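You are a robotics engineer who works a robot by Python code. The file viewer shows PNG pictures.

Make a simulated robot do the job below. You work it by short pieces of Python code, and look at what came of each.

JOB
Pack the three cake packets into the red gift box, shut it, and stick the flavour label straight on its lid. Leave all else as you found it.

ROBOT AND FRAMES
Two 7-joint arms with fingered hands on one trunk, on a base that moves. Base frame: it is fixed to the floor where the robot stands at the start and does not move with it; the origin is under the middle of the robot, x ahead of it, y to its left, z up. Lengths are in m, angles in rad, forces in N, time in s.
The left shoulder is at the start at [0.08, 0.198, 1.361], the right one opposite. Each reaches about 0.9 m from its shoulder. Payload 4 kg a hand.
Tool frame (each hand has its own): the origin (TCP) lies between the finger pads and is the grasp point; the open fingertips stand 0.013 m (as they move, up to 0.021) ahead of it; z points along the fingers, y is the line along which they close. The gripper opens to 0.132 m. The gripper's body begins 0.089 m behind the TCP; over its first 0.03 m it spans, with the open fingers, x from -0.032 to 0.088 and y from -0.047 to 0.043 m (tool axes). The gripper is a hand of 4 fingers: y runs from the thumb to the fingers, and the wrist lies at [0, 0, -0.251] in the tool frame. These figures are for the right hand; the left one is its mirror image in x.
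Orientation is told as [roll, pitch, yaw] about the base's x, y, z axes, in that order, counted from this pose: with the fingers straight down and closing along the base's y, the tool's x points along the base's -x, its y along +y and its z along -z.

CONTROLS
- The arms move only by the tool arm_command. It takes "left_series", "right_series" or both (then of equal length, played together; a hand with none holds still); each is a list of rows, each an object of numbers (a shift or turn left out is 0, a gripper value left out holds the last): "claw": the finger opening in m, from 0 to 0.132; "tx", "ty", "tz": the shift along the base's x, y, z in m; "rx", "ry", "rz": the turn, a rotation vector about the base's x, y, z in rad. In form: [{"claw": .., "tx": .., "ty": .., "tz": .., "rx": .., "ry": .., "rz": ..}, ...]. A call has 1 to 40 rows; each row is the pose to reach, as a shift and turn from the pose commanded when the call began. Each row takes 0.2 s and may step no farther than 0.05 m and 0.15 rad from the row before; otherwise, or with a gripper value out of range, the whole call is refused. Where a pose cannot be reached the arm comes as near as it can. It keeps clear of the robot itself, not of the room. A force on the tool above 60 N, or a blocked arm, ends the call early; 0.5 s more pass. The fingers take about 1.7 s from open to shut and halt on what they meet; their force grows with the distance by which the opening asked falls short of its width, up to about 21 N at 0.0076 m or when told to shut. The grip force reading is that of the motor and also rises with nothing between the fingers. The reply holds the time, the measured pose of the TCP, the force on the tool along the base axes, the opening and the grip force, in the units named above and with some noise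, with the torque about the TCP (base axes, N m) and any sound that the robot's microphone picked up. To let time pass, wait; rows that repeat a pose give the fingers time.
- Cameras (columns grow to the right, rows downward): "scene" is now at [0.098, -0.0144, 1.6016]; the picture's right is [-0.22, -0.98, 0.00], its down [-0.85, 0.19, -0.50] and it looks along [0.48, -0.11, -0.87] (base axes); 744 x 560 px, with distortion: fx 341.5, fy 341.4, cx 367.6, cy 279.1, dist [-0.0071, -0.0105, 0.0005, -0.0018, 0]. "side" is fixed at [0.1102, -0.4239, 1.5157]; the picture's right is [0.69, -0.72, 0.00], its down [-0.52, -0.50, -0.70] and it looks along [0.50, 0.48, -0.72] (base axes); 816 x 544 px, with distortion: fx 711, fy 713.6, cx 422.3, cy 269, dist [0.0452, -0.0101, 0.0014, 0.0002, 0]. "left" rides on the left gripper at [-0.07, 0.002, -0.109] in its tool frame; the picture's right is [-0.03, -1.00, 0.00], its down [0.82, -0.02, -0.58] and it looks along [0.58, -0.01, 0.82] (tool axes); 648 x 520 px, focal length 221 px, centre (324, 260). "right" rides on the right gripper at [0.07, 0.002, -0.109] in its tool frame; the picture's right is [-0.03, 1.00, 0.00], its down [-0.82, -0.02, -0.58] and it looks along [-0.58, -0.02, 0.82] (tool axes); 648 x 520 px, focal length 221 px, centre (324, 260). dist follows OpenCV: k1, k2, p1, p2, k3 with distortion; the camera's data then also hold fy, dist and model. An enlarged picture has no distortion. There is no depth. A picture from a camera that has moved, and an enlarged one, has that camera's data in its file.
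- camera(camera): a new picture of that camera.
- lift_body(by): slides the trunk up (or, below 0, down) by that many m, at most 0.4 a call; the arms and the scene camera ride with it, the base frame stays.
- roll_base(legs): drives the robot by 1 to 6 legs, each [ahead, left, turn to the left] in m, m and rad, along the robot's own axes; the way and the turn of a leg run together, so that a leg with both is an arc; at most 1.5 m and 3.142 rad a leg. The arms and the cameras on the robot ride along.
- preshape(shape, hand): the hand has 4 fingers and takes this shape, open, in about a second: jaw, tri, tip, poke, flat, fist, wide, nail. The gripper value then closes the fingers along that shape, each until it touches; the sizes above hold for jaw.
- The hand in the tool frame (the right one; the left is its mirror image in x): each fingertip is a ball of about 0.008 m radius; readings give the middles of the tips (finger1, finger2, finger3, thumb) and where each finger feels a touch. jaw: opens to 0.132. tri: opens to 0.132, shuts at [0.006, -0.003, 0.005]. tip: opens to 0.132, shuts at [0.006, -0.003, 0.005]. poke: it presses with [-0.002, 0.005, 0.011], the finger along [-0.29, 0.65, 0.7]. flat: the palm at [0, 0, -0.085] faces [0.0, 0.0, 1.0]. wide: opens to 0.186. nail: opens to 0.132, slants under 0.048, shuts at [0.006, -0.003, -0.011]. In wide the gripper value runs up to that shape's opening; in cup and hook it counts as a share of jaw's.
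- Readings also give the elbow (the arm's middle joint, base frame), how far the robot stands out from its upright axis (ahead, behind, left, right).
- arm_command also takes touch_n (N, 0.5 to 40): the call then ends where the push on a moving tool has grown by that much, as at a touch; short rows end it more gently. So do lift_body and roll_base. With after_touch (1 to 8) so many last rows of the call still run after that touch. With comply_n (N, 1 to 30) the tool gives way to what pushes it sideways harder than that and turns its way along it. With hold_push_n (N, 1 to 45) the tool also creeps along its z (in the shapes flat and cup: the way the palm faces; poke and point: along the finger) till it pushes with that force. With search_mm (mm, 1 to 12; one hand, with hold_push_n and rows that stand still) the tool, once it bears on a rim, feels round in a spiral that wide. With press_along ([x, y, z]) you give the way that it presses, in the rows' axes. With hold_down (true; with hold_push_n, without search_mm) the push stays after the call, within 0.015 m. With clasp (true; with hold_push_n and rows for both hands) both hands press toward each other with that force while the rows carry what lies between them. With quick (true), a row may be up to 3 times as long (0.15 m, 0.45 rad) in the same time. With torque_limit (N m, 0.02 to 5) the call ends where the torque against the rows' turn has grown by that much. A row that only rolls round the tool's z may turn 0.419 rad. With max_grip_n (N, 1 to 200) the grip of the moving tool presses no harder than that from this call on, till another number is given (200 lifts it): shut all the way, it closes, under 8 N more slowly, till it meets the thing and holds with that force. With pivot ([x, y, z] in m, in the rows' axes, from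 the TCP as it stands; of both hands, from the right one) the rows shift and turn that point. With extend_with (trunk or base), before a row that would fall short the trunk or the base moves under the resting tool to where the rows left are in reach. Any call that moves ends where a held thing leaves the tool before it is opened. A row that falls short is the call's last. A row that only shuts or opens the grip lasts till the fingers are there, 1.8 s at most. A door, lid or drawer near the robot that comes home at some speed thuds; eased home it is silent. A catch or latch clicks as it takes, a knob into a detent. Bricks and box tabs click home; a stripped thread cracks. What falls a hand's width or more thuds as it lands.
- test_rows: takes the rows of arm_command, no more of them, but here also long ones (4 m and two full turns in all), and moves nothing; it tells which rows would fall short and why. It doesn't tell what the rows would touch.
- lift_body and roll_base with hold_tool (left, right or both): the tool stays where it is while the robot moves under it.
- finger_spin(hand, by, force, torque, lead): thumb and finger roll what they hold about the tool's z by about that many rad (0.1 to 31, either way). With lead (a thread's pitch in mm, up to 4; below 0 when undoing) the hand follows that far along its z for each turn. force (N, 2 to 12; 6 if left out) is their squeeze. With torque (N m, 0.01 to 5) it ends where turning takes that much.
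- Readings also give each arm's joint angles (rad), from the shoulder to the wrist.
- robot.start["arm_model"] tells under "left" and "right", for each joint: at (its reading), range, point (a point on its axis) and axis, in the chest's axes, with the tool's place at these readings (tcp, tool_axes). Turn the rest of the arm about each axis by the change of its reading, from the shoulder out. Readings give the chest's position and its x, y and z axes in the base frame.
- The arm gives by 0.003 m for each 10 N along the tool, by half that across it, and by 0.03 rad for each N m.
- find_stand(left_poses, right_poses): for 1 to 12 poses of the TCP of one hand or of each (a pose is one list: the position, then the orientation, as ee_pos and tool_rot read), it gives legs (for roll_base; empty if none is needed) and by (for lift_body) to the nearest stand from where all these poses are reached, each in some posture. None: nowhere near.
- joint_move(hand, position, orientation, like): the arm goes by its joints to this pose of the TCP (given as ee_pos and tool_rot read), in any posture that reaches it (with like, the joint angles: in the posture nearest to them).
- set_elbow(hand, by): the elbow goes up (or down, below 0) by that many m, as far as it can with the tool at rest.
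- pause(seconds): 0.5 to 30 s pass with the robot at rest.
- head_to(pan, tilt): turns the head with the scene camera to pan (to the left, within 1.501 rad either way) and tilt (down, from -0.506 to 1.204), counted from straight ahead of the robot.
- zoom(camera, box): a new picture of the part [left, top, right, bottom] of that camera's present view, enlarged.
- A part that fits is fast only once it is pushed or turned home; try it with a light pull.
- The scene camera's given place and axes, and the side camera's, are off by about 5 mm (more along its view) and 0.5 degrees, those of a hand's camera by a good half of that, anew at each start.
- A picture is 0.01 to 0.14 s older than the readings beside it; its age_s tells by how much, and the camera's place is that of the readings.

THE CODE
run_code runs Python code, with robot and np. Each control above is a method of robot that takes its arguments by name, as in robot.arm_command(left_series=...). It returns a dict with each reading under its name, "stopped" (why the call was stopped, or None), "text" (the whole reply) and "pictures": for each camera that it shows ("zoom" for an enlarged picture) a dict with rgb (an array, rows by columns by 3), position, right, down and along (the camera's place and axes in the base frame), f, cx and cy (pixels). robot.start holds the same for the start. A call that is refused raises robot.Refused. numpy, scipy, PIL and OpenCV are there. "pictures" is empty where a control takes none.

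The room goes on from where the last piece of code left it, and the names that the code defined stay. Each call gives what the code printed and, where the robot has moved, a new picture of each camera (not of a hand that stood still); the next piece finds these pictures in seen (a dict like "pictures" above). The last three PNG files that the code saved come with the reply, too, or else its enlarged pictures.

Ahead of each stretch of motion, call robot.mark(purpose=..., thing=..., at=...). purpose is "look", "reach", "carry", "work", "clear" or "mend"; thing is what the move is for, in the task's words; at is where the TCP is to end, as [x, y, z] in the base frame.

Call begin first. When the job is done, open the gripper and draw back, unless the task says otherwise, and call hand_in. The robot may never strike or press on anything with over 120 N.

Request:
begin()

```text
The code runs in /workdir/runs/start0.
t: 0.0
left_ee_pos: [0.3214, 0.3616, 0.9516]
left_tool_rot: [-0.001, 0.002, -0.001]
left_ft_force: [0.6, 0.2, 0.4]
left_wrist_torque: [-0.01, -0.01, 0.05]
left_width: 0.1321
left_grasp_force: 0.0
left_shape: jaw
left_fingertips: [[-0.0178, 0.0734, 0.0058], [0.0188, 0.0742, 0.0054], [0.0181, -0.0744, 0.0056], [-0.0175, -0.074, 0.0055]]
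left_joint angles: [0.597, -0.667, 1.131, 1.588, 1.88, 2.826, 2.854]
left_elbow: [0.0829, 0.2024, 1.0945]
right_ee_pos: [0.3661, -0.2788, 0.9519]
right_tool_rot: [0.001, 0.001, -0.002]
right_ft_force: [-0.5, 0.1, 0.3]
right_wrist_torque: [-0.04, -0.01, 0.0]
right_width: 0.1319
right_grasp_force: 0.0
right_shape: jaw
right_fingertips: [[0.0182, 0.0741, 0.0049], [-0.0177, 0.074, 0.0045], [-0.0181, -0.0737, 0.0052], [0.0181, -0.0747, 0.0046]]
right_joint angles: [0.278, -0.716, 1.234, 1.497, 1.988, 2.705, 0.14]
right_elbow: [0.0845, -0.1992, 1.1055]
trunk travel left (down, up): [-0.77, 0.07]
robot x, y, heading: [0.0003, -0.0007, -0.001]
stands out: [0.416, 0.275, 0.444, 0.361]
chest position: [0.0006, 0.0009, 1.36]
chest axes: [[1.0, 0.0, -0.0009], [0.0, 1.0, -0.0001], [0.0009, 0.0001, 1.0]]
head pan, tilt: [-0.216, 1.051]
at 0 s; pictures: scene, right, left, side
```

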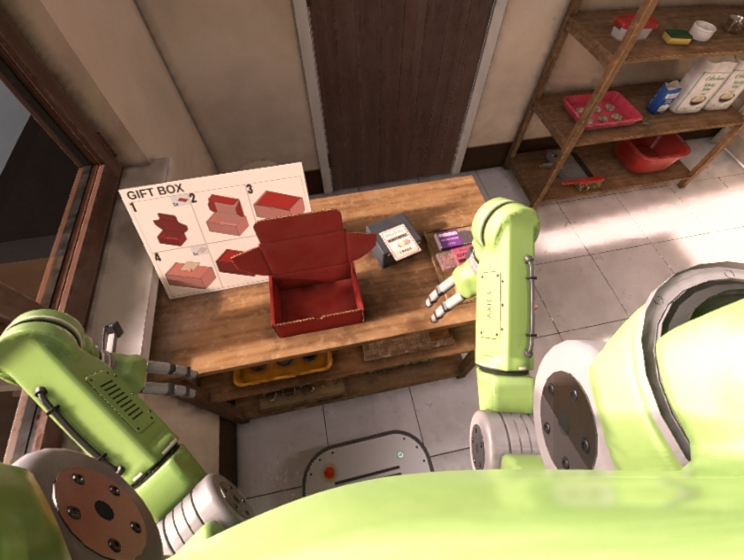

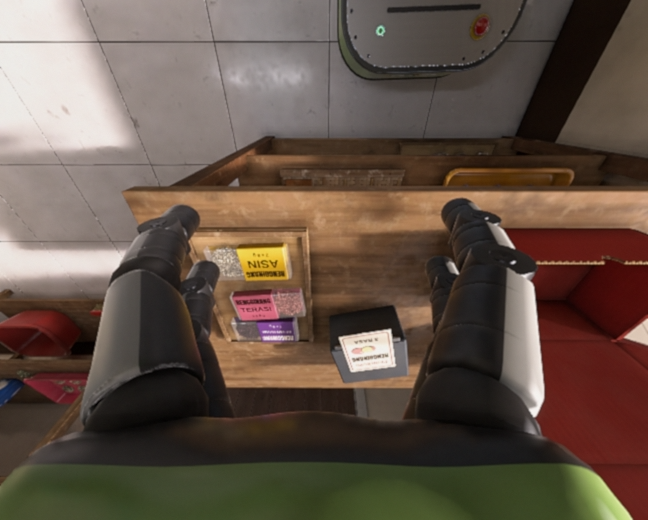

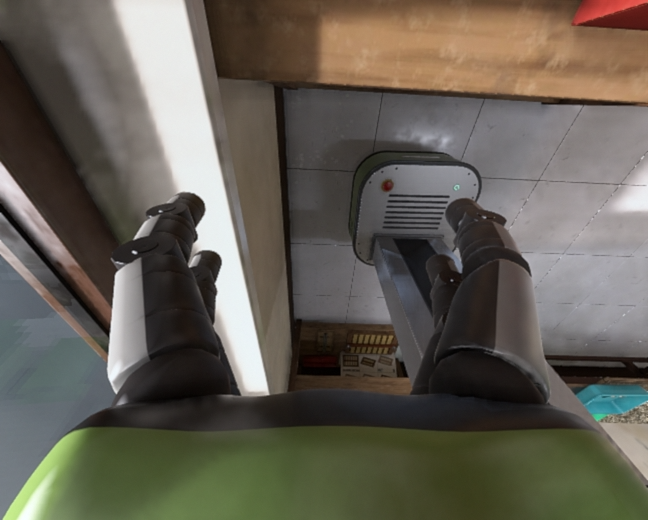

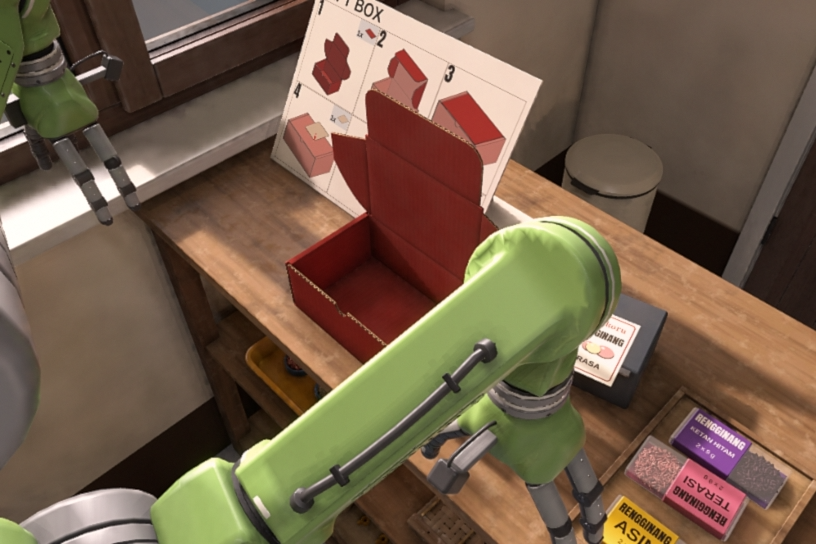

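```python
from PIL import Image
import json
print(robot.start.keys())
for k,v in robot.start['pictures'].items():
    print(k,{kk:vv for kk,vv in v.items() if kk!='rgb'})
z1=robot.zoom(camera='scene',box=[110,150,330,310])
z2=robot.zoom(camera='scene',box=[210,190,390,350])
z3=robot.zoom(camera='side',box=[260,0,560,220])
print(z1['text'])
```

```text
dict_keys(['stopped', 'text', 't', 'left_ee_pos', 'left_tool_rot', 'left_ft_force', 'left_wrist_torque', 'left_width', 'left_grasp_force', 'left_shape', 'left_fingertips', 'left_joint angles', 'left_elbow', 'right_ee_pos', 'right_tool_rot', 'right_ft_force', 'right_wrist_torque', 'right_width', 'right_grasp_force', 'right_shape', 'right_fingertips', 'right_joint angles', 'right_elbow', 'trunk travel left (down, up)', 'robot x, y, heading', 'stands out', 'chest position', 'chest axes', 'head pan, tilt', 'pictures', 'arm_model'])
scene {'position': array([ 0.098 , -0.0144,  1.6016]), 'right': array([-2.151e-01, -9.766e-01,  3.000e-04]), 'down': array([-0.848 ,  0.1866, -0.496 ]), 'along': array([ 0.4844, -0.1069, -0.8683]), 'f': 341.5, 'cx': 367.6, 'cy': 279.1, 'fy': 341.4, 'dist': array([-0.0071, -0.0105,  0.0005, -0.0018,  0.    ]), 'model': 'radial', 'age_s': 0.048}
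right {'position': array([ 0.295 , -0.2769,  1.0617]), 'right': array([ 2.510e-02,  9.997e-01, -5.000e-04]), 'down': array([ 0.8164, -0.0203,  0.5772]), 'along': array([ 0.577 , -0.0149, -0.8166]), 'f': 220.6, 'cx': 324.0, 'cy': 260.0, 'age_s': 0.023}
left {'position': array([0.3915, 0.3621, 1.0604]), 'right': array([ 0.0249, -0.9997,  0.0019]), 'down': array([-0.8161, -0.0192,  0.5777]), 'along': array([-0.5775, -0.0159, -0.8162]), 'f': 220.6, 'cx': 324.0, 'cy': 260.0, 'age_s': 0.05}
side {'position': array([ 0.1102, -0.4239,  1.5157]), 'right': array([ 0.6939, -0.7201,  0.    ]), 'down': array([-0.5172, -0.4983, -0.6958]), 'along': array([ 0.5011,  0.4828, -0.7182]), 'f': 711.0, 'cx': 422.3, 'cy': 269.0, 'fy': 713.6, 'dist': array([ 0.0452, -0.0101,  0.0014,  0.0002,  0.    ]), 'model': 'radial', 'age_s': 0.031}
3.35 times; it has an f, cx and cy of its own
at 0 s; pictures: 002_zoom.png, 003_zoom.png, 004_zoom.png
```

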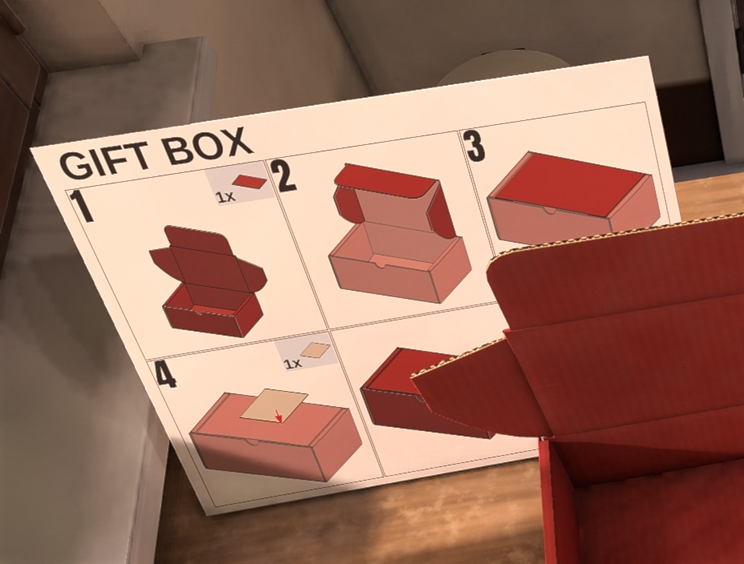

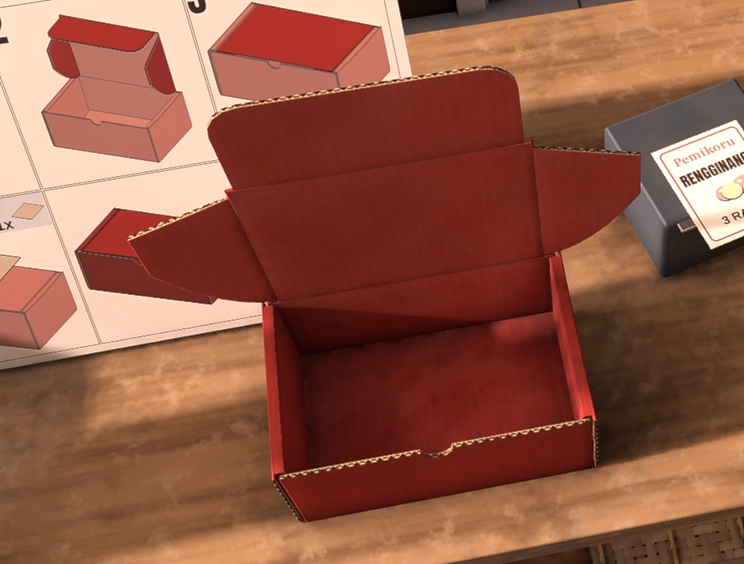

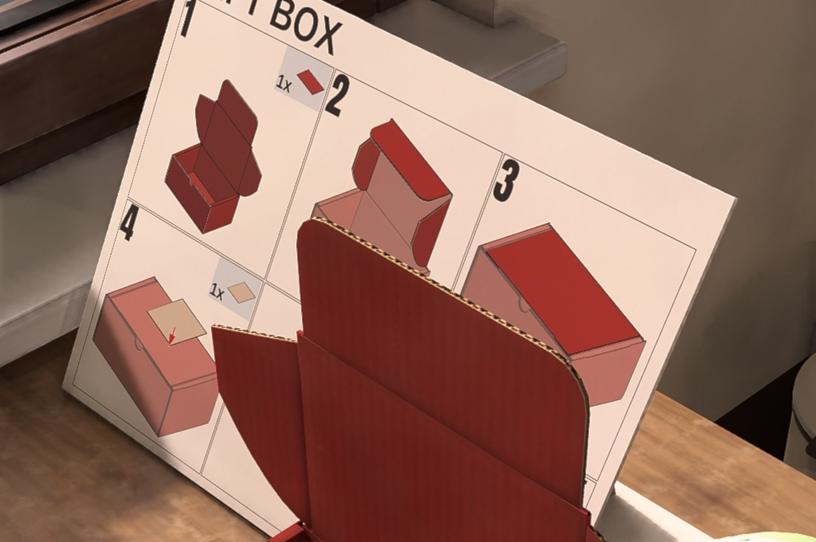

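```python
Z={}
def zoom(cam,box,name=None):
    r=robot.zoom(camera=cam,box=box)
    p=r['pictures']['zoom']
    if name: Z[name]=p
    return p
Z['s_card']=z1['pictures']['zoom'];Z['s_box']=z2['pictures']['zoom'];Z['d_card']=z3['pictures']['zoom']
zoom('scene',[190,180,314,274],'s_card2')
zoom('scene',[355,195,485,295],'s_lab')
zoom('side',[556,280,816,544],'d_lab')
```

```text
at 0 s; pictures: 005_zoom.png, 006_zoom.png, 007_zoom.png
```

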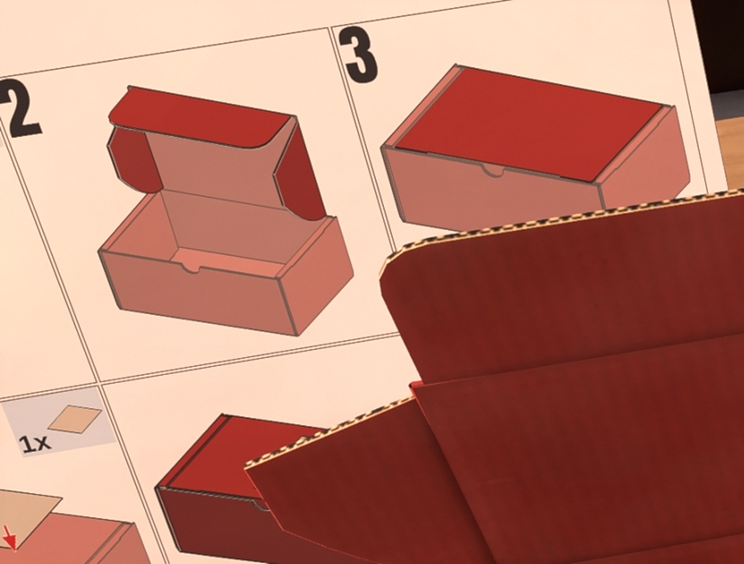

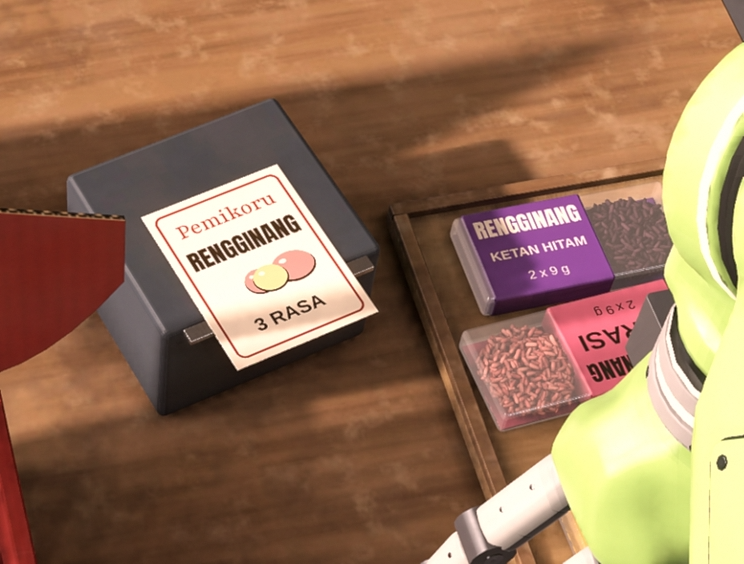

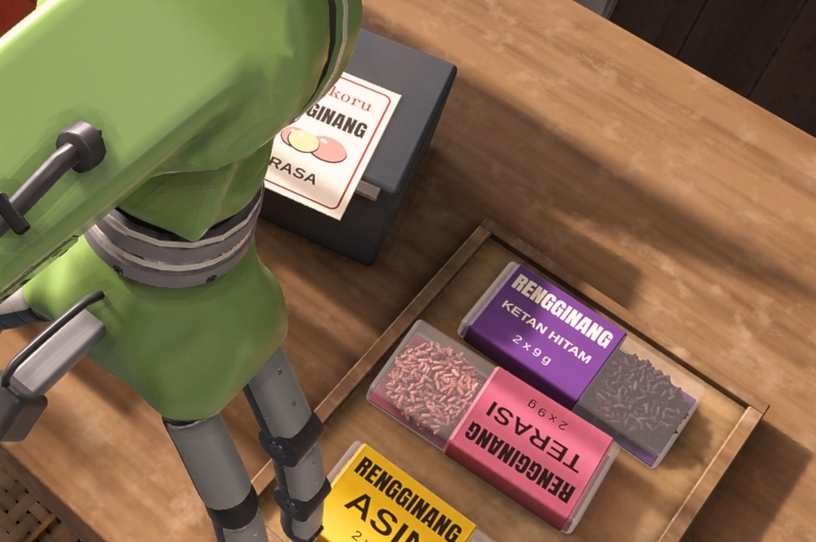

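```python
zoom('side',[265,70,565,380],'d_box')
zoom('right',[170,210,330,360],'r_tray')
zoom('right',[310,285,430,395],'r_lab')
```

```text
at 0 s; pictures: 008_zoom.png, 009_zoom.png, 010_zoom.png
```

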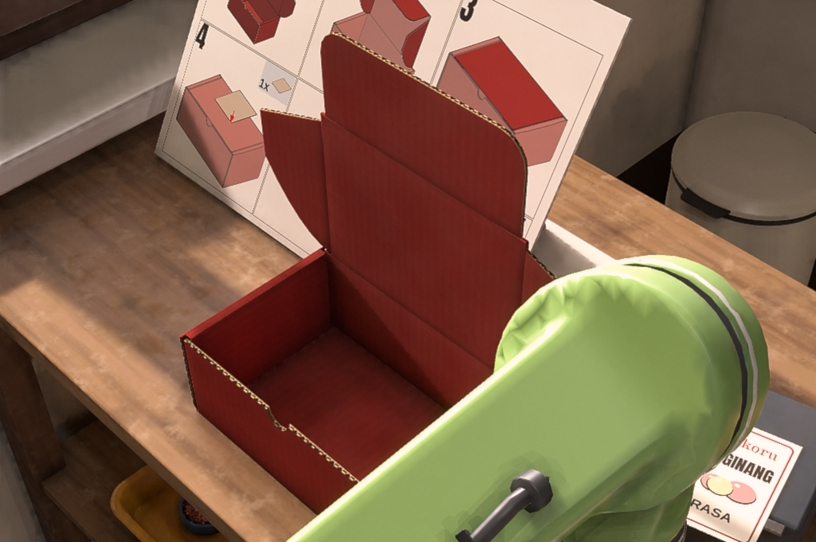

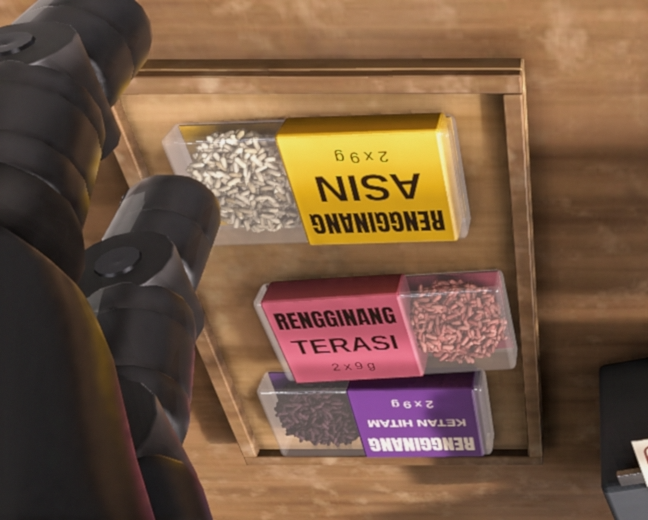

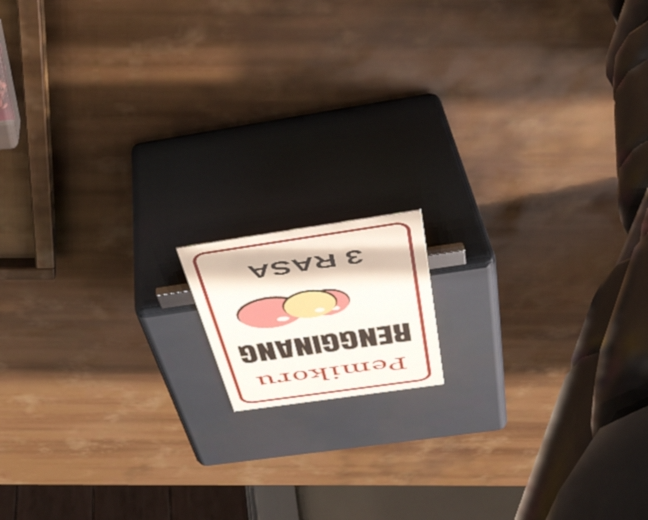

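```python
import cv2
np.set_printoptions(precision=4,suppress=True,linewidth=150)
def ray(p,uv):
    u,v=uv
    fy=p.get('fy',p['f'])
    if 'dist' in p and p.get('dist') is not None and np.any(np.array(p['dist'])!=0):
        K=np.array([[p['f'],0,p['cx']],[0,fy,p['cy']],[0,0,1.]])
        x,y=cv2.undistortPoints(np.array([[[u,v]]],float),K,np.array(p['dist'],float))[0,0]
    else:
        x=(u-p['cx'])/p['f'];y=(v-p['cy'])/fy
    d=np.array(p['right'])*x+np.array(p['down'])*y+np.array(p['along'])
    return np.array(p['position'],float),d/np.linalg.norm(d)
def tri(*obs):
    A=np.zeros((3,3));b=np.zeros(3);R=[]
    for p,uv in obs:
        o,d=ray(p,uv);M=np.eye(3)-np.outer(d,d);A+=M;b+=M@o;R.append((o,M))
    X=np.linalg.solve(A,b)
    return X,[round(float(np.linalg.norm(M@(X-o))),4) for o,M in R]
def onz(p,uv,z):
    o,d=ray(p,uv);return o+d*(z-o[2])/d[2]
def proj(p,X):
    X=np.array(X,float)-np.array(p['position'])
    c=np.array([X@p['right'],X@p['down'],X@p['along']])
    x,y=c[0]/c[2],c[1]/c[2]
    if 'dist' in p and p.get('dist') is not None:
        k1,k2,p1,p2,k3=p['dist'];r2=x*x+y*y;s=1+k1*r2+k2*r2*r2+k3*r2**3
        x,y=x*s+2*p1*x*y+p2*(r2+2*x*x),y*s+p1*(r2+2*y*y)+2*p2*x*y
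    return np.array([p['cx']+p['f']*x,p['cy']+p.get('fy',p['f'])*y])
print({k:v for k,v in Z['s_box'].items() if k!='rgb'})
sb,db=Z['s_box'],Z['d_box']
for n,a,b in [('front-left top',(277,477),(184,338)),('back-left top',(266,303),(324,249)),('lid top left',(227,190),(321,113)),('lid top right',(533,141),(527,241)),('L flap tip',(128,238),(261,110)),('front left bottom',(303,521),(197,408)),('inner back-left bottom',(301,355),(331,326)),('notch',(437,455),(280,426))]:
    print(n,*tri((sb,a),(db,b)))
sl,dl,rt,rl=Z['s_lab'],Z['d_lab'],Z['r_tray'],Z['r_lab']
for n,a,b,c in [('label FR',(378,312),(340,219),(177,247)),('label BR',(276,165),(402,95),(234,411)),('disp BR top',(275,99),(457,66),(203,464)),('disp FR bottom',None,(371,265),(135,146))]:
    print(n,*tri(*[(p,q) for p,q in ((sl,a),(dl,b),(rl,c)) if q]))
for n,a,c in [('label FL',(238,370),(421,209)),('label BL',(141,217),(444,384)),('disp BL top',(68,178),(505,428)),('disp FL bottom',(162,414),(436,95))]:
    print(n,*tri((sl,a),(rl,c)))
for n,a,b,c in [('tray BL',(390,206),(487,220),(543,461)),('purple band BR top',(580,196),(626,331),(364,457)),('pink band FL top',(576,367),(447,444),(402,276)),('pink band BL',(546,309),(497,367),(421,376)),('yellow band BL',None,(362,445),(455,240)),('yellow band BR',None,(477,526),(310,245))]:
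    print(n,*tri(*[(p,q) for p,q in ((sl,a),(dl,b),(rt,c)) if q]))
```

```text
{'position': array([ 0.098 , -0.0144,  1.6016]), 'right': array([-0.2151, -0.9766,  0.0003]), 'down': array([-0.848 ,  0.1866, -0.496 ]), 'along': array([ 0.4844, -0.1069, -0.8683]), 'f': 1202.5, 'cx': 609.9, 'cy': 314.4, 'age_s': 0.048}
front-left top [0.437  0.1314 0.8784] [0.0065, 0.0065]
back-left top [0.5698 0.1282 0.8793] [0.0072, 0.0072]
lid top left [0.5703 0.1196 1.009 ] [0.0061, 0.0061]
lid top right [ 0.5671 -0.0686  1.0088] [0.006, 0.006]
L flap tip [0.5727 0.1898 0.9758] [0.0063, 0.0063]
front left bottom [0.4355 0.1315 0.8033] [0.0075, 0.0075]
inner back-left bottom [0.5652 0.1206 0.8055] [0.0067, 0.0067]
notch [0.4358 0.0291 0.866 ] [0.0067, 0.0067]
label FR [ 0.5686 -0.2612  0.8685] [0.0059, 0.0069, 0.0016]
label BR [ 0.6639 -0.2391  0.8679] [0.007, 0.0073, 0.0018]
disp BR top [ 0.7052 -0.2497  0.8667] [0.0068, 0.0075, 0.0013]
disp FR bottom [ 0.6205 -0.2717  0.7855] [0.0027, 0.0027]
label FL [ 0.5474 -0.1905  0.8682] [0.0028, 0.0028]
label BL [ 0.6415 -0.1682  0.8683] [0.0033, 0.0033]
disp BL top [ 0.6742 -0.14    0.8663] [0.0041, 0.0041]
disp FL bottom [ 0.5737 -0.1641  0.7989] [0.0034, 0.0034]
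tray BL [ 0.6688 -0.3065  0.8092] [0.0061, 0.0071, 0.0012]
purple band BR top [ 0.6445 -0.398   0.8229] [0.0062, 0.0081, 0.0021]
pink band FL top [ 0.5442 -0.3646  0.8017] [0.0064, 0.0042, 0.0074]
pink band BL [ 0.5818 -0.359   0.8213] [0.0055, 0.0062, 0.0013]
yellow band BL [ 0.5021 -0.3331  0.8189] [0.0027, 0.0027]
yellow band BR [ 0.5062 -0.3958  0.816 ] [0.0029, 0.0029]
at 0 s; pictures: none, as the robot has not moved
```

```python
from scipy.spatial.transform import Rotation as Ro
from PIL import ImageDraw
R0=np.diag([-1.,1,-1])
def Rt(rpy): return Ro.from_euler('xyz',rpy).as_matrix()@R0
def rpy_of(R): return Ro.from_matrix(R@R0.T).as_euler('xyz')
def tips(st,h):
    R=Rt(st[h+'_tool_rot']);return np.array(st[h+'_ee_pos'])+np.array(st[h+'_fingertips'])@R.T
S=robot.start
def draw(p,pts,fn,lines=None,col=(0,255,255)):
    im=Image.fromarray(np.array(p['rgb']).astype(np.uint8));d=ImageDraw.Draw(im)
    for i,X in enumerate(pts):
        u,v=proj(p,X);d.line([u-5,v,u+5,v],fill=col);d.line([u,v-5,u,v+5],fill=col);d.text((u+6,v+3),str(i),fill=col)
    for a,b in (lines or []):
        d.line([*proj(p,a),*proj(p,b)],fill=col)
    im.save(fn)
print(tips(S,'left'),tips(S,'right'))
draw(zoom('scene',[110,325,234,419],'s_lt'),tips(S,'left'),'a.png')
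draw(zoom('scene',[400,250,524,344],'s_rt'),tips(S,'right'),'b.png')
draw(zoom('side',[10,110,190,240],'d_lt'),tips(S,'left'),'c.png')
```

```text
[[0.3393 0.435  0.9457]
 [0.3027 0.4358 0.9462]
 [0.3032 0.2872 0.9461]
 [0.3388 0.2876 0.9461]] [[ 0.348  -0.2047  0.9471]
 [ 0.3839 -0.2048  0.9475]
 [ 0.384  -0.3525  0.9466]
 [ 0.3478 -0.3535  0.9472]]
at 0 s; pictures: a.png, b.png, c.png
```

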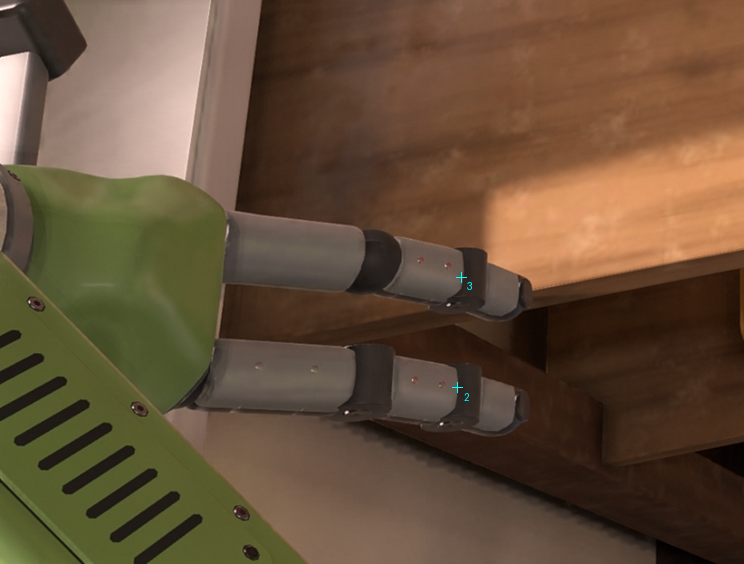

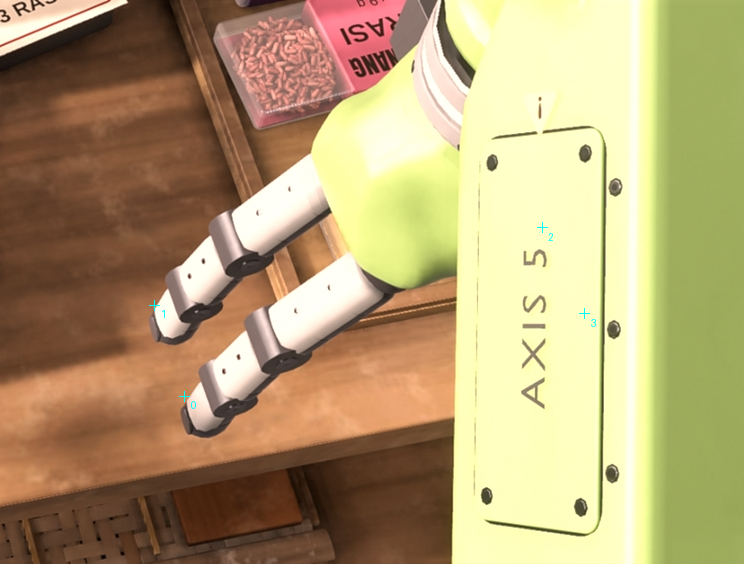

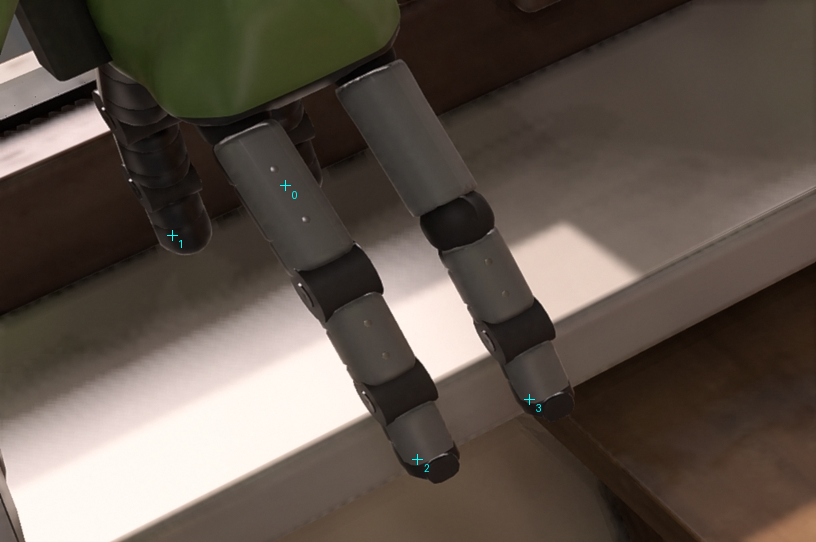

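```python
draw(zoom('right',[420,180,648,400],'r_box'),tips(S,'right'),'a.png')
draw(zoom('right',[110,170,270,320],'r_t2'),tips(S,'right'),'b.png')
draw(zoom('side',[480,430,680,544],'d_rt'),tips(S,'right'),'c.png')
```

```text
at 0 s; pictures: a.png, b.png, c.png
```

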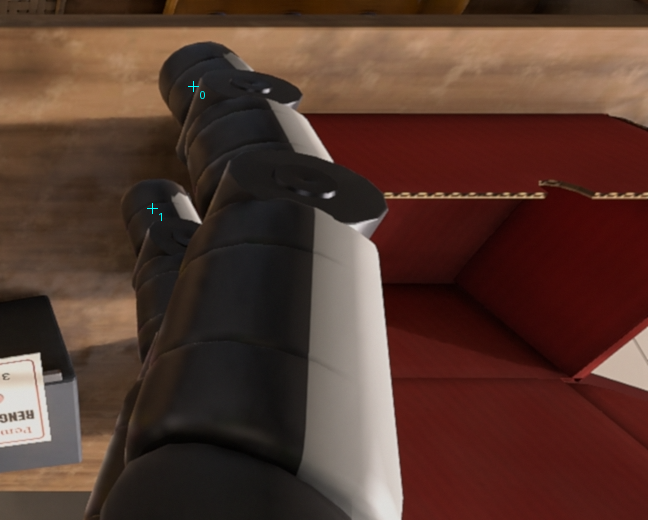

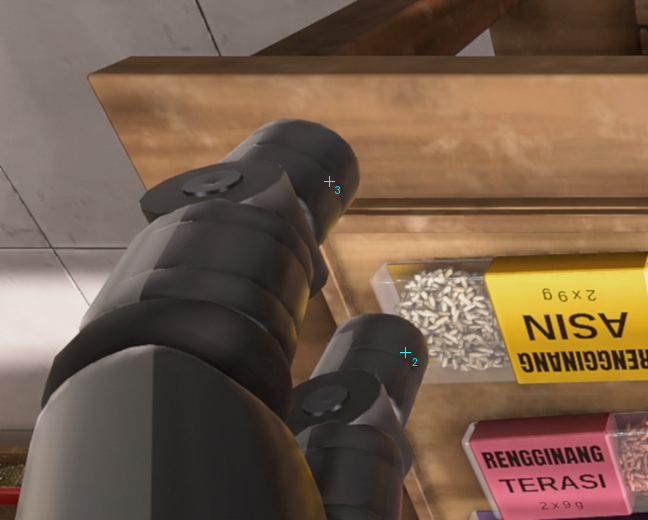

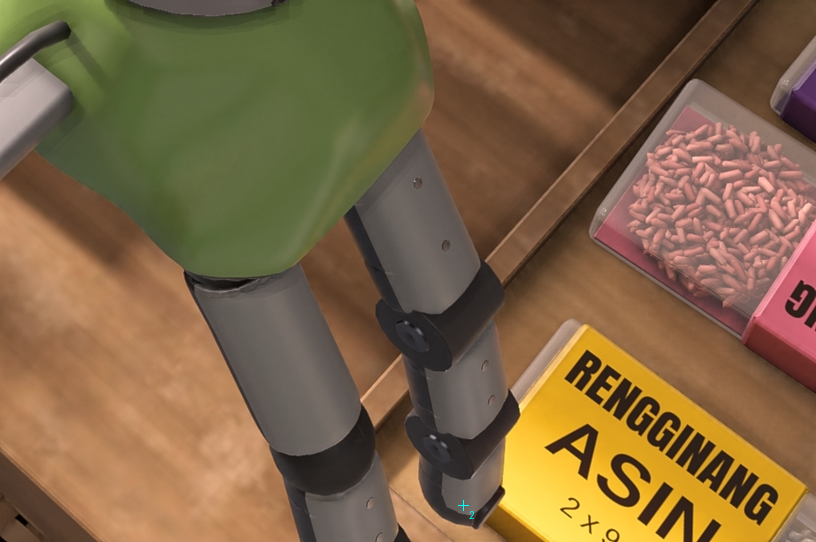

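```python
from scipy.optimize import least_squares
CAMS=['scene','side','right','left']
CORR={c:np.zeros(6) for c in CAMS}
def camof(name): return {'s':'scene','d':'side','r':'right','l':'left'}[name[0]]
def cor(p,cam,c=None):
    c=CORR[cam] if c is None else c
    A=np.array([p['right'],p['down'],p['along']],float).T
    U,_,Vt=np.linalg.svd(A);A=U@Vt
    q=dict(p);q['position']=np.array(p['position'])+A@c[:3]
    B=A@Ro.from_rotvec(c[3:]).as_matrix()
    q['right'],q['down'],q['along']=B.T
    return q
def C(name): return cor(Z[name],camof(name))
TIE=[
 {'s_box':(277,477),'d_box':(184,338)},
 {'s_box':(266,303),'d_box':(324,249),'r_box':(572,381)},
 {'s_box':(227,190),'d_box':(321,113)},
 {'s_box':(533,141),'d_box':(527,241)},
 {'s_box':(128,238),'d_box':(261,110)},
 {'s_box':(303,521),'d_box':(197,408),'r_box':(611,115)},
 {'s_box':(301,355),'d_box':(331,326),'r_box':(454,284)},
 {'s_lab':(378,312),'d_lab':(340,219),'r_lab':(177,247)},
 {'s_lab':(276,165),'d_lab':(402,95),'r_lab':(234,411)},
 {'s_lab':(275,99),'d_lab':(457,66),'r_lab':(203,464)},
 {'s_lab':(238,370),'r_lab':(421,209)},
 {'s_lab':(141,217),'r_lab':(444,384)},
 {'s_lab':(390,206),'d_lab':(487,220),'r_tray':(543,461)},
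 {'s_lab':(580,196),'d_lab':(626,331),'r_tray':(364,457)},
 {'s_lab':(546,309),'d_lab':(497,367),'r_tray':(421,376)},
 {'d_rt':(584,324),'r_tray':(455,240)},
 {'d_rt':(806,486),'r_tray':(310,245)},
]
tl,tr=tips(S,'left'),tips(S,'right')
o=0.002
KN=[('s_lt',(507,298),tl[3]+[0,-o,0],.002),('s_lt',(504,411),tl[2]+[0,-o,0],.002),('s_rt',(172,322),tr[1]+[0,o,0],.002),('s_rt',(204,414),tr[0]+[0,o,0],.002),
    ('d_lt',(185,228),tl[1]+[0,o,0],.002),('d_lt',(427,453),tl[2]+[0,-o,0],.002),('d_lt',(541,390),tl[3]+[0,-o,0],.002),('d_rt',(462,490),tr[2]+[0,-o,0],.002)]
def perp(p,uv,X):
    o,d=ray(p,uv);v=X-o;return v-d*(v@d)
def bundle(verbose=True):
    def unpack(x): return {c:x[6*i:6*i+6] for i,c in enumerate(CAMS)}
    def res(x):
        cc=unpack(x);r=[];P={}
        def g(n):
            if n not in P: P[n]=cor(Z[n],camof(n),cc[camof(n)])
            return P[n]
        for c in CAMS:
            s=1 if c in('scene','side') else .55
            r+=list(cc[c][:3]/(np.array([.004,.004,.007])*s))+list(cc[c][3:]/(.008*s))
        for t in TIE:
            ob=[(g(n),uv) for n,uv in t.items()];X,_=tri(*ob)
            for p,uv in ob: r+=list(perp(p,uv,X)/.001)
        for n,uv,X,s in KN: r+=list(perp(g(n),uv,X)/s)
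        return np.array(r)
    sol=least_squares(res,np.concatenate([CORR[c] for c in CAMS]),loss='soft_l1',f_scale=2)
    CORR.update(unpack(sol.x))
    if verbose:
        for c in CAMS: print(c,CORR[c])
        for t in TIE: print(list(t.items())[0],*tri(*[(C(n),uv) for n,uv in t.items()]))
        for n,uv,X,s in KN: print(n,perp(C(n),uv,X))
bundle()
```

```text
scene [-0.0051 -0.0013 -0.0063  0.0085 -0.004   0.0058]
side [ 0.0016  0.0019 -0.0042 -0.0019 -0.0027  0.0024]
right [ 0.0016 -0.0002  0.0044  0.0004  0.0013 -0.0031]
left [0. 0. 0. 0. 0. 0.]
('s_box', (277, 477)) [0.4484 0.1442 0.8631] [0.0, 0.0]
('s_box', (266, 303)) [0.5857 0.1406 0.8644] [0.0007, 0.0003, 0.0009]
('s_box', (227, 190)) [0.5847 0.1311 0.9987] [0.0003, 0.0003]
('s_box', (533, 141)) [ 0.5808 -0.0627  0.9984] [0.0001, 0.0001]
('s_box', (128, 238)) [0.5877 0.2037 0.9644] [0.0004, 0.0004]
('s_box', (303, 521)) [0.4469 0.1446 0.7853] [0.0002, 0.0009, 0.0006]
('s_box', (301, 355)) [0.5808 0.1331 0.7882] [0.0007, 0.0008, 0.0001]
('s_lab', (378, 312)) [ 0.5812 -0.2597  0.8563] [0.0001, 0.0002, 0.0001]
('s_lab', (276, 165)) [ 0.6784 -0.2369  0.8566] [0.0007, 0.0003, 0.0004]
('s_lab', (275, 99)) [ 0.7206 -0.2477  0.8556] [0.0003, 0.0006, 0.0007]
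('s_lab', (238, 370)) [ 0.5636 -0.186   0.8566] [0.0003, 0.0003]
('s_lab', (141, 217)) [ 0.6607 -0.1631  0.8574] [0.0002, 0.0002]
('s_lab', (390, 206)) [ 0.6845 -0.3062  0.7952] [0.0005, 0.0004, 0.0005]
('s_lab', (580, 196)) [ 0.6592 -0.4004  0.8092] [0.0003, 0.0011, 0.0007]
('s_lab', (546, 309)) [ 0.5954 -0.3604  0.8068] [0.0008, 0.0007, 0.0008]
('d_rt', (584, 324)) [ 0.5071 -0.3336  0.8089] [0.0002, 0.0002]
('d_rt', (806, 486)) [ 0.5096 -0.3967  0.8075] [0.0, 0.0]
s_lt [0.     0.0007 0.0003]
s_lt [0.001  0.0005 0.0005]
s_rt [-0.0006  0.0007 -0.0005]
s_rt [ 0.0001  0.001  -0.0003]
d_lt [-0.0011  0.0007  0.0007]
d_lt [ 0.0006 -0.0007 -0.0006]
d_lt [-0.0005 -0.0007 -0.0011]
d_rt [ 0.0011 -0.0007  0.0004]
at 0 s; pictures: none, as the robot has not moved
```

```python
def ortho(p,z,xr,yr,fn=None,s=2500):
    # top-down view: picture up = +x, left = +y
    H=int((xr[1]-xr[0])*s);W=int((yr[1]-yr[0])*s)
    xs=xr[1]-np.arange(H)/s;ys=yr[1]-np.arange(W)/s
    X=np.stack([*np.meshgrid(xs,ys,indexing='ij'),np.full((H,W),z)],-1)-p['position']
    c=[X@p['right'],X@p['down'],X@p['along']]
    x,y=c[0]/c[2],c[1]/c[2]
    if p.get('dist') is not None:
        k1,k2,p1,p2,k3=p['dist'];r2=x*x+y*y;q=1+k1*r2+k2*r2*r2
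        x,y=x*q+2*p1*x*y+p2*(r2+2*x*x),y*q+p1*(r2+2*y*y)+2*p2*x*y
    im=cv2.remap(np.array(p['rgb']).astype(np.uint8),(p['cx']+p['f']*x).astype('f4'),(p['cy']+p.get('fy',p['f'])*y).astype('f4'),cv2.INTER_LINEAR)
    im=Image.fromarray(im);d=ImageDraw.Draw(im,'RGBA')
    for xv in np.arange(np.ceil(xr[0]/.02)*.02,xr[1],.02):
        v=(xr[1]-xv)*s;d.line([0,v,W,v],fill=(0,255,255,70));d.text((2,v),'%.2f'%xv,fill=(0,255,255))
    for yv in np.arange(np.ceil(yr[0]/.02)*.02,yr[1],.02):
        u=(yr[1]-yv)*s;d.line([u,0,u,H],fill=(0,255,255,70));d.text((u+2,2),'%.2f'%yv,fill=(0,255,255))
    if fn: im.save(fn)
    return im
ortho(C('r_tray'),0.808,(0.42,0.71),(-0.53,-0.28),'a.png')
ortho(C('d_lab'),0.808,(0.42,0.71),(-0.53,-0.28),'b.png')
ortho(C('s_box'),0.864,(0.40,0.64),(-0.12,0.19),'c.png')
sb,db=C('s_box'),C('d_box')
for n,uv in [('FL',(272,478)),('FR',(596,417)),('BR',(562,253)),('BL',(263,303)),('BL in',(273,303)),('BR in',(551,257)),('FL in',(284,472)),('FR in',(584,417))]:
    print(n,onz(sb,uv,0.864))
def onplane(p,uv,P,n):
    o,d=ray(p,uv);return o+d*((np.array(P)-o)@n)/(d@n)
for n,uv in [('Rtip',(641,154)),('R2',(640,190)),('R3',(610,225)),('R4',(570,248)),('Rhinge bottom',(546,254)),('Rhinge top',(535,150)),('top L',(225,108)),('top R',(490,67)),('L2',(150,276)),('L3',(200,293)),('Lh top',(228,199))]:
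    print(n,onplane(sb,uv,[0.583,0.03,0.9],np.array([1,-0.02,0])))
print('tuck',tri((sb,(222,110)),(db,(335,34))))
print('card TR',tri((C('s_card'),(649,57)),(C('d_card'),(735,198))))
print('card BL',tri((C('s_card'),(206,516)),(C('d_card'),(63,388))))
print('card inner TR',tri((C('s_card'),(646,102)),(C('d_card'),(696,249))))
print('card inner TL',tri((C('s_card'),(264,160)),(C('d_card'),(330,57))))
```

```text
FL [0.4479 0.1473 0.864 ]
FR [ 0.444  -0.0721  0.864 ]
BR [ 0.58  -0.076  0.864]
BL [0.5857 0.1429 0.864 ]
BL in [0.5841 0.1358 0.864 ]
BR in [ 0.5783 -0.0674  0.864 ]
FL in [0.4505 0.1392 0.864 ]
FR in [ 0.4459 -0.0641  0.864 ]
Rtip [ 0.5797 -0.1341  0.9658]
R2 [ 0.5797 -0.1341  0.9251]
R3 [ 0.5802 -0.1125  0.8884]
R4 [ 0.5808 -0.0823  0.8674]
Rhinge bottom [ 0.5811 -0.0642  0.865 ]
Rhinge top [ 0.5811 -0.0635  0.9884]
top L [0.5846 0.1117 1.0727]
top R [ 0.5816 -0.0419  1.0723]
L2 [0.5865 0.2042 0.9211]
L3 [0.586  0.1798 0.8909]
Lh top [0.5851 0.133  0.9897]
tuck (array([0.5875, 0.1145, 1.0681]), [0.0001, 0.0001])
card TR (array([0.7679, 0.0056, 1.0451]), [0.0005, 0.0005])
card BL (array([0.6244, 0.4273, 0.7855]), [0.0011, 0.0011])
card inner TR (array([0.7519, 0.0142, 1.0195]), [0.0004, 0.0004])
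card inner TL (array([0.7465, 0.2774, 1.0299]), [0.0025, 0.0025])
at 0 s; pictures: a.png, b.png, c.png
```

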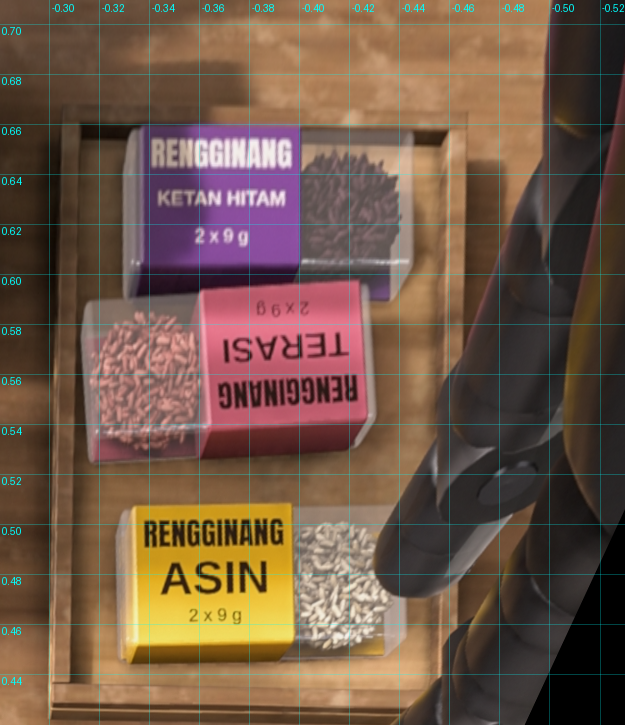

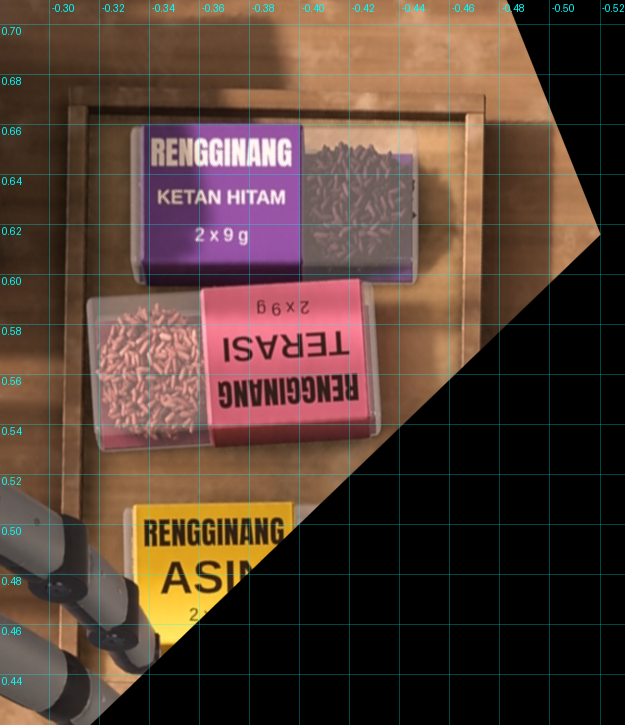

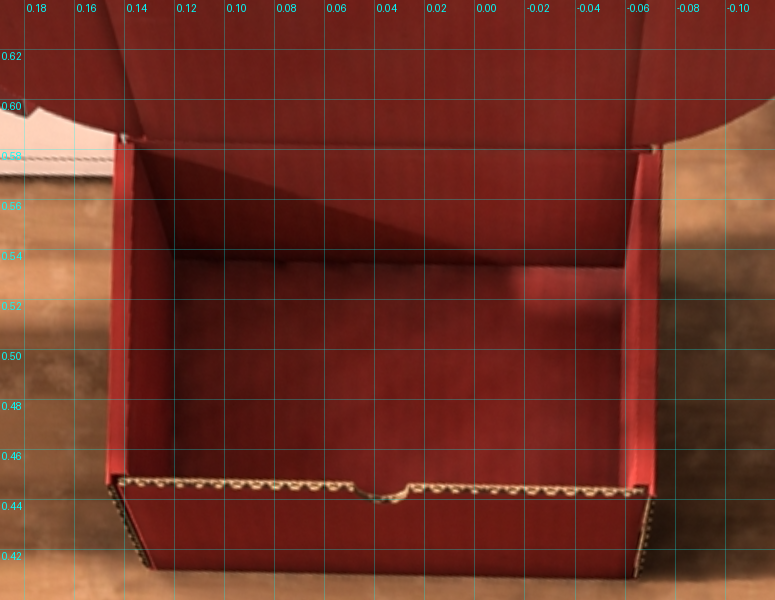

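```python
am=robot.start['arm_model']
for h in am:
    print(h)
    v=am[h]
    if isinstance(v,dict):
        for k in v: print('  ',k,v[k])
    else: print(v)
print(robot.find_stand(right_poses=[[0.632,-0.39,0.805,0,0,0],[0.481,-0.386,0.805,0,0,0],[0.51,0.035,0.805,0,0,0],[0.51,0.035,0.93,0,0,0]])['text'])
zoom('side',[610,380,746,470],'d_tr1')
zoom('side',[680,440,816,530],'d_tr2')
zoom('right',[225,215,333,302],'r_tr1')
```

```text
left
   at [0.59638, -0.66689, 1.13097, 1.58738, 1.87972, 2.82499, 2.85414]
   range [[-1.8675, 1.8675], [-1.15192, 2.16421], [-0.45379, 1.65806], [0.03491, 2.56563], [-2.86234, 2.86234], [-2.86234, 2.86234], [-3.00197, 3.00197]]
   point [[0.0787, 0.1974, 0.1003], [0.0788, 0.1974, 0.0002], [-0.0071, 0.1391, -0.1318], [0.0819, 0.1994, -0.2658], [0.1673, 0.2574, -0.2525], [0.3195, 0.3607, -0.1564], [0.3195, 0.3607, -0.2264]]
   axis [[-0.0009, -0.0001, 1.0], [0.5616, -0.8274, 0.0004], [0.5616, -0.8274, 0.0004], [0.5616, -0.8274, 0.0004], [-0.7332, -0.4979, -0.4632], [-0.8309, -0.2455, 0.4993], [-0.0009, -0.0002, 1.0]]
   slides [False, False, False, False, False, False, False]
   tcp [0.3197, 0.3607, -0.4077]
   tool_axes [[-1.0, 0.0001, -0.0009], [0.0001, 1.0, 0.0002], [0.0009, 0.0002, -1.0]]
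right
   at [0.27716, -0.71628, 1.23325, 1.49802, 1.9881, 2.70474, 0.1405]
   range [[-1.8675, 1.8675], [-1.15192, 2.16421], [-0.45379, 1.65806], [0.03491, 2.56563], [-2.86234, 2.86234], [-2.86234, 2.86234], [-3.00197, 3.00197]]
   point [[0.0787, -0.1977, 0.1002], [0.0788, -0.1977, 0.0002], [-0.0272, -0.1675, -0.1266], [0.0829, -0.1988, -0.2547], [0.1826, -0.2271, -0.2452], [0.3627, -0.2784, -0.1558], [0.3628, -0.2784, -0.2258]]
   axis [[0.0009, 0.0001, -1.0], [-0.2736, -0.9619, -0.0004], [-0.2736, -0.9619, -0.0004], [-0.2736, -0.9619, -0.0004], [0.8681, -0.2471, 0.4304], [0.858, 0.121, -0.4991], [0.0013, -0.0003, -1.0]]
   slides [False, False, False, False, False, False, False]
   tcp [0.363, -0.2785, -0.4072]
   tool_axes [[-1.0, 0.0, -0.0013], [0.0, 1.0, -0.0003], [0.0013, -0.0003, -1.0]]
legs: [[0.075, -0.075, 0.0]]
by: -0.2
at 0 s; pictures: scene, side, 018_zoom.png, 019_zoom.png, 020_zoom.png
```

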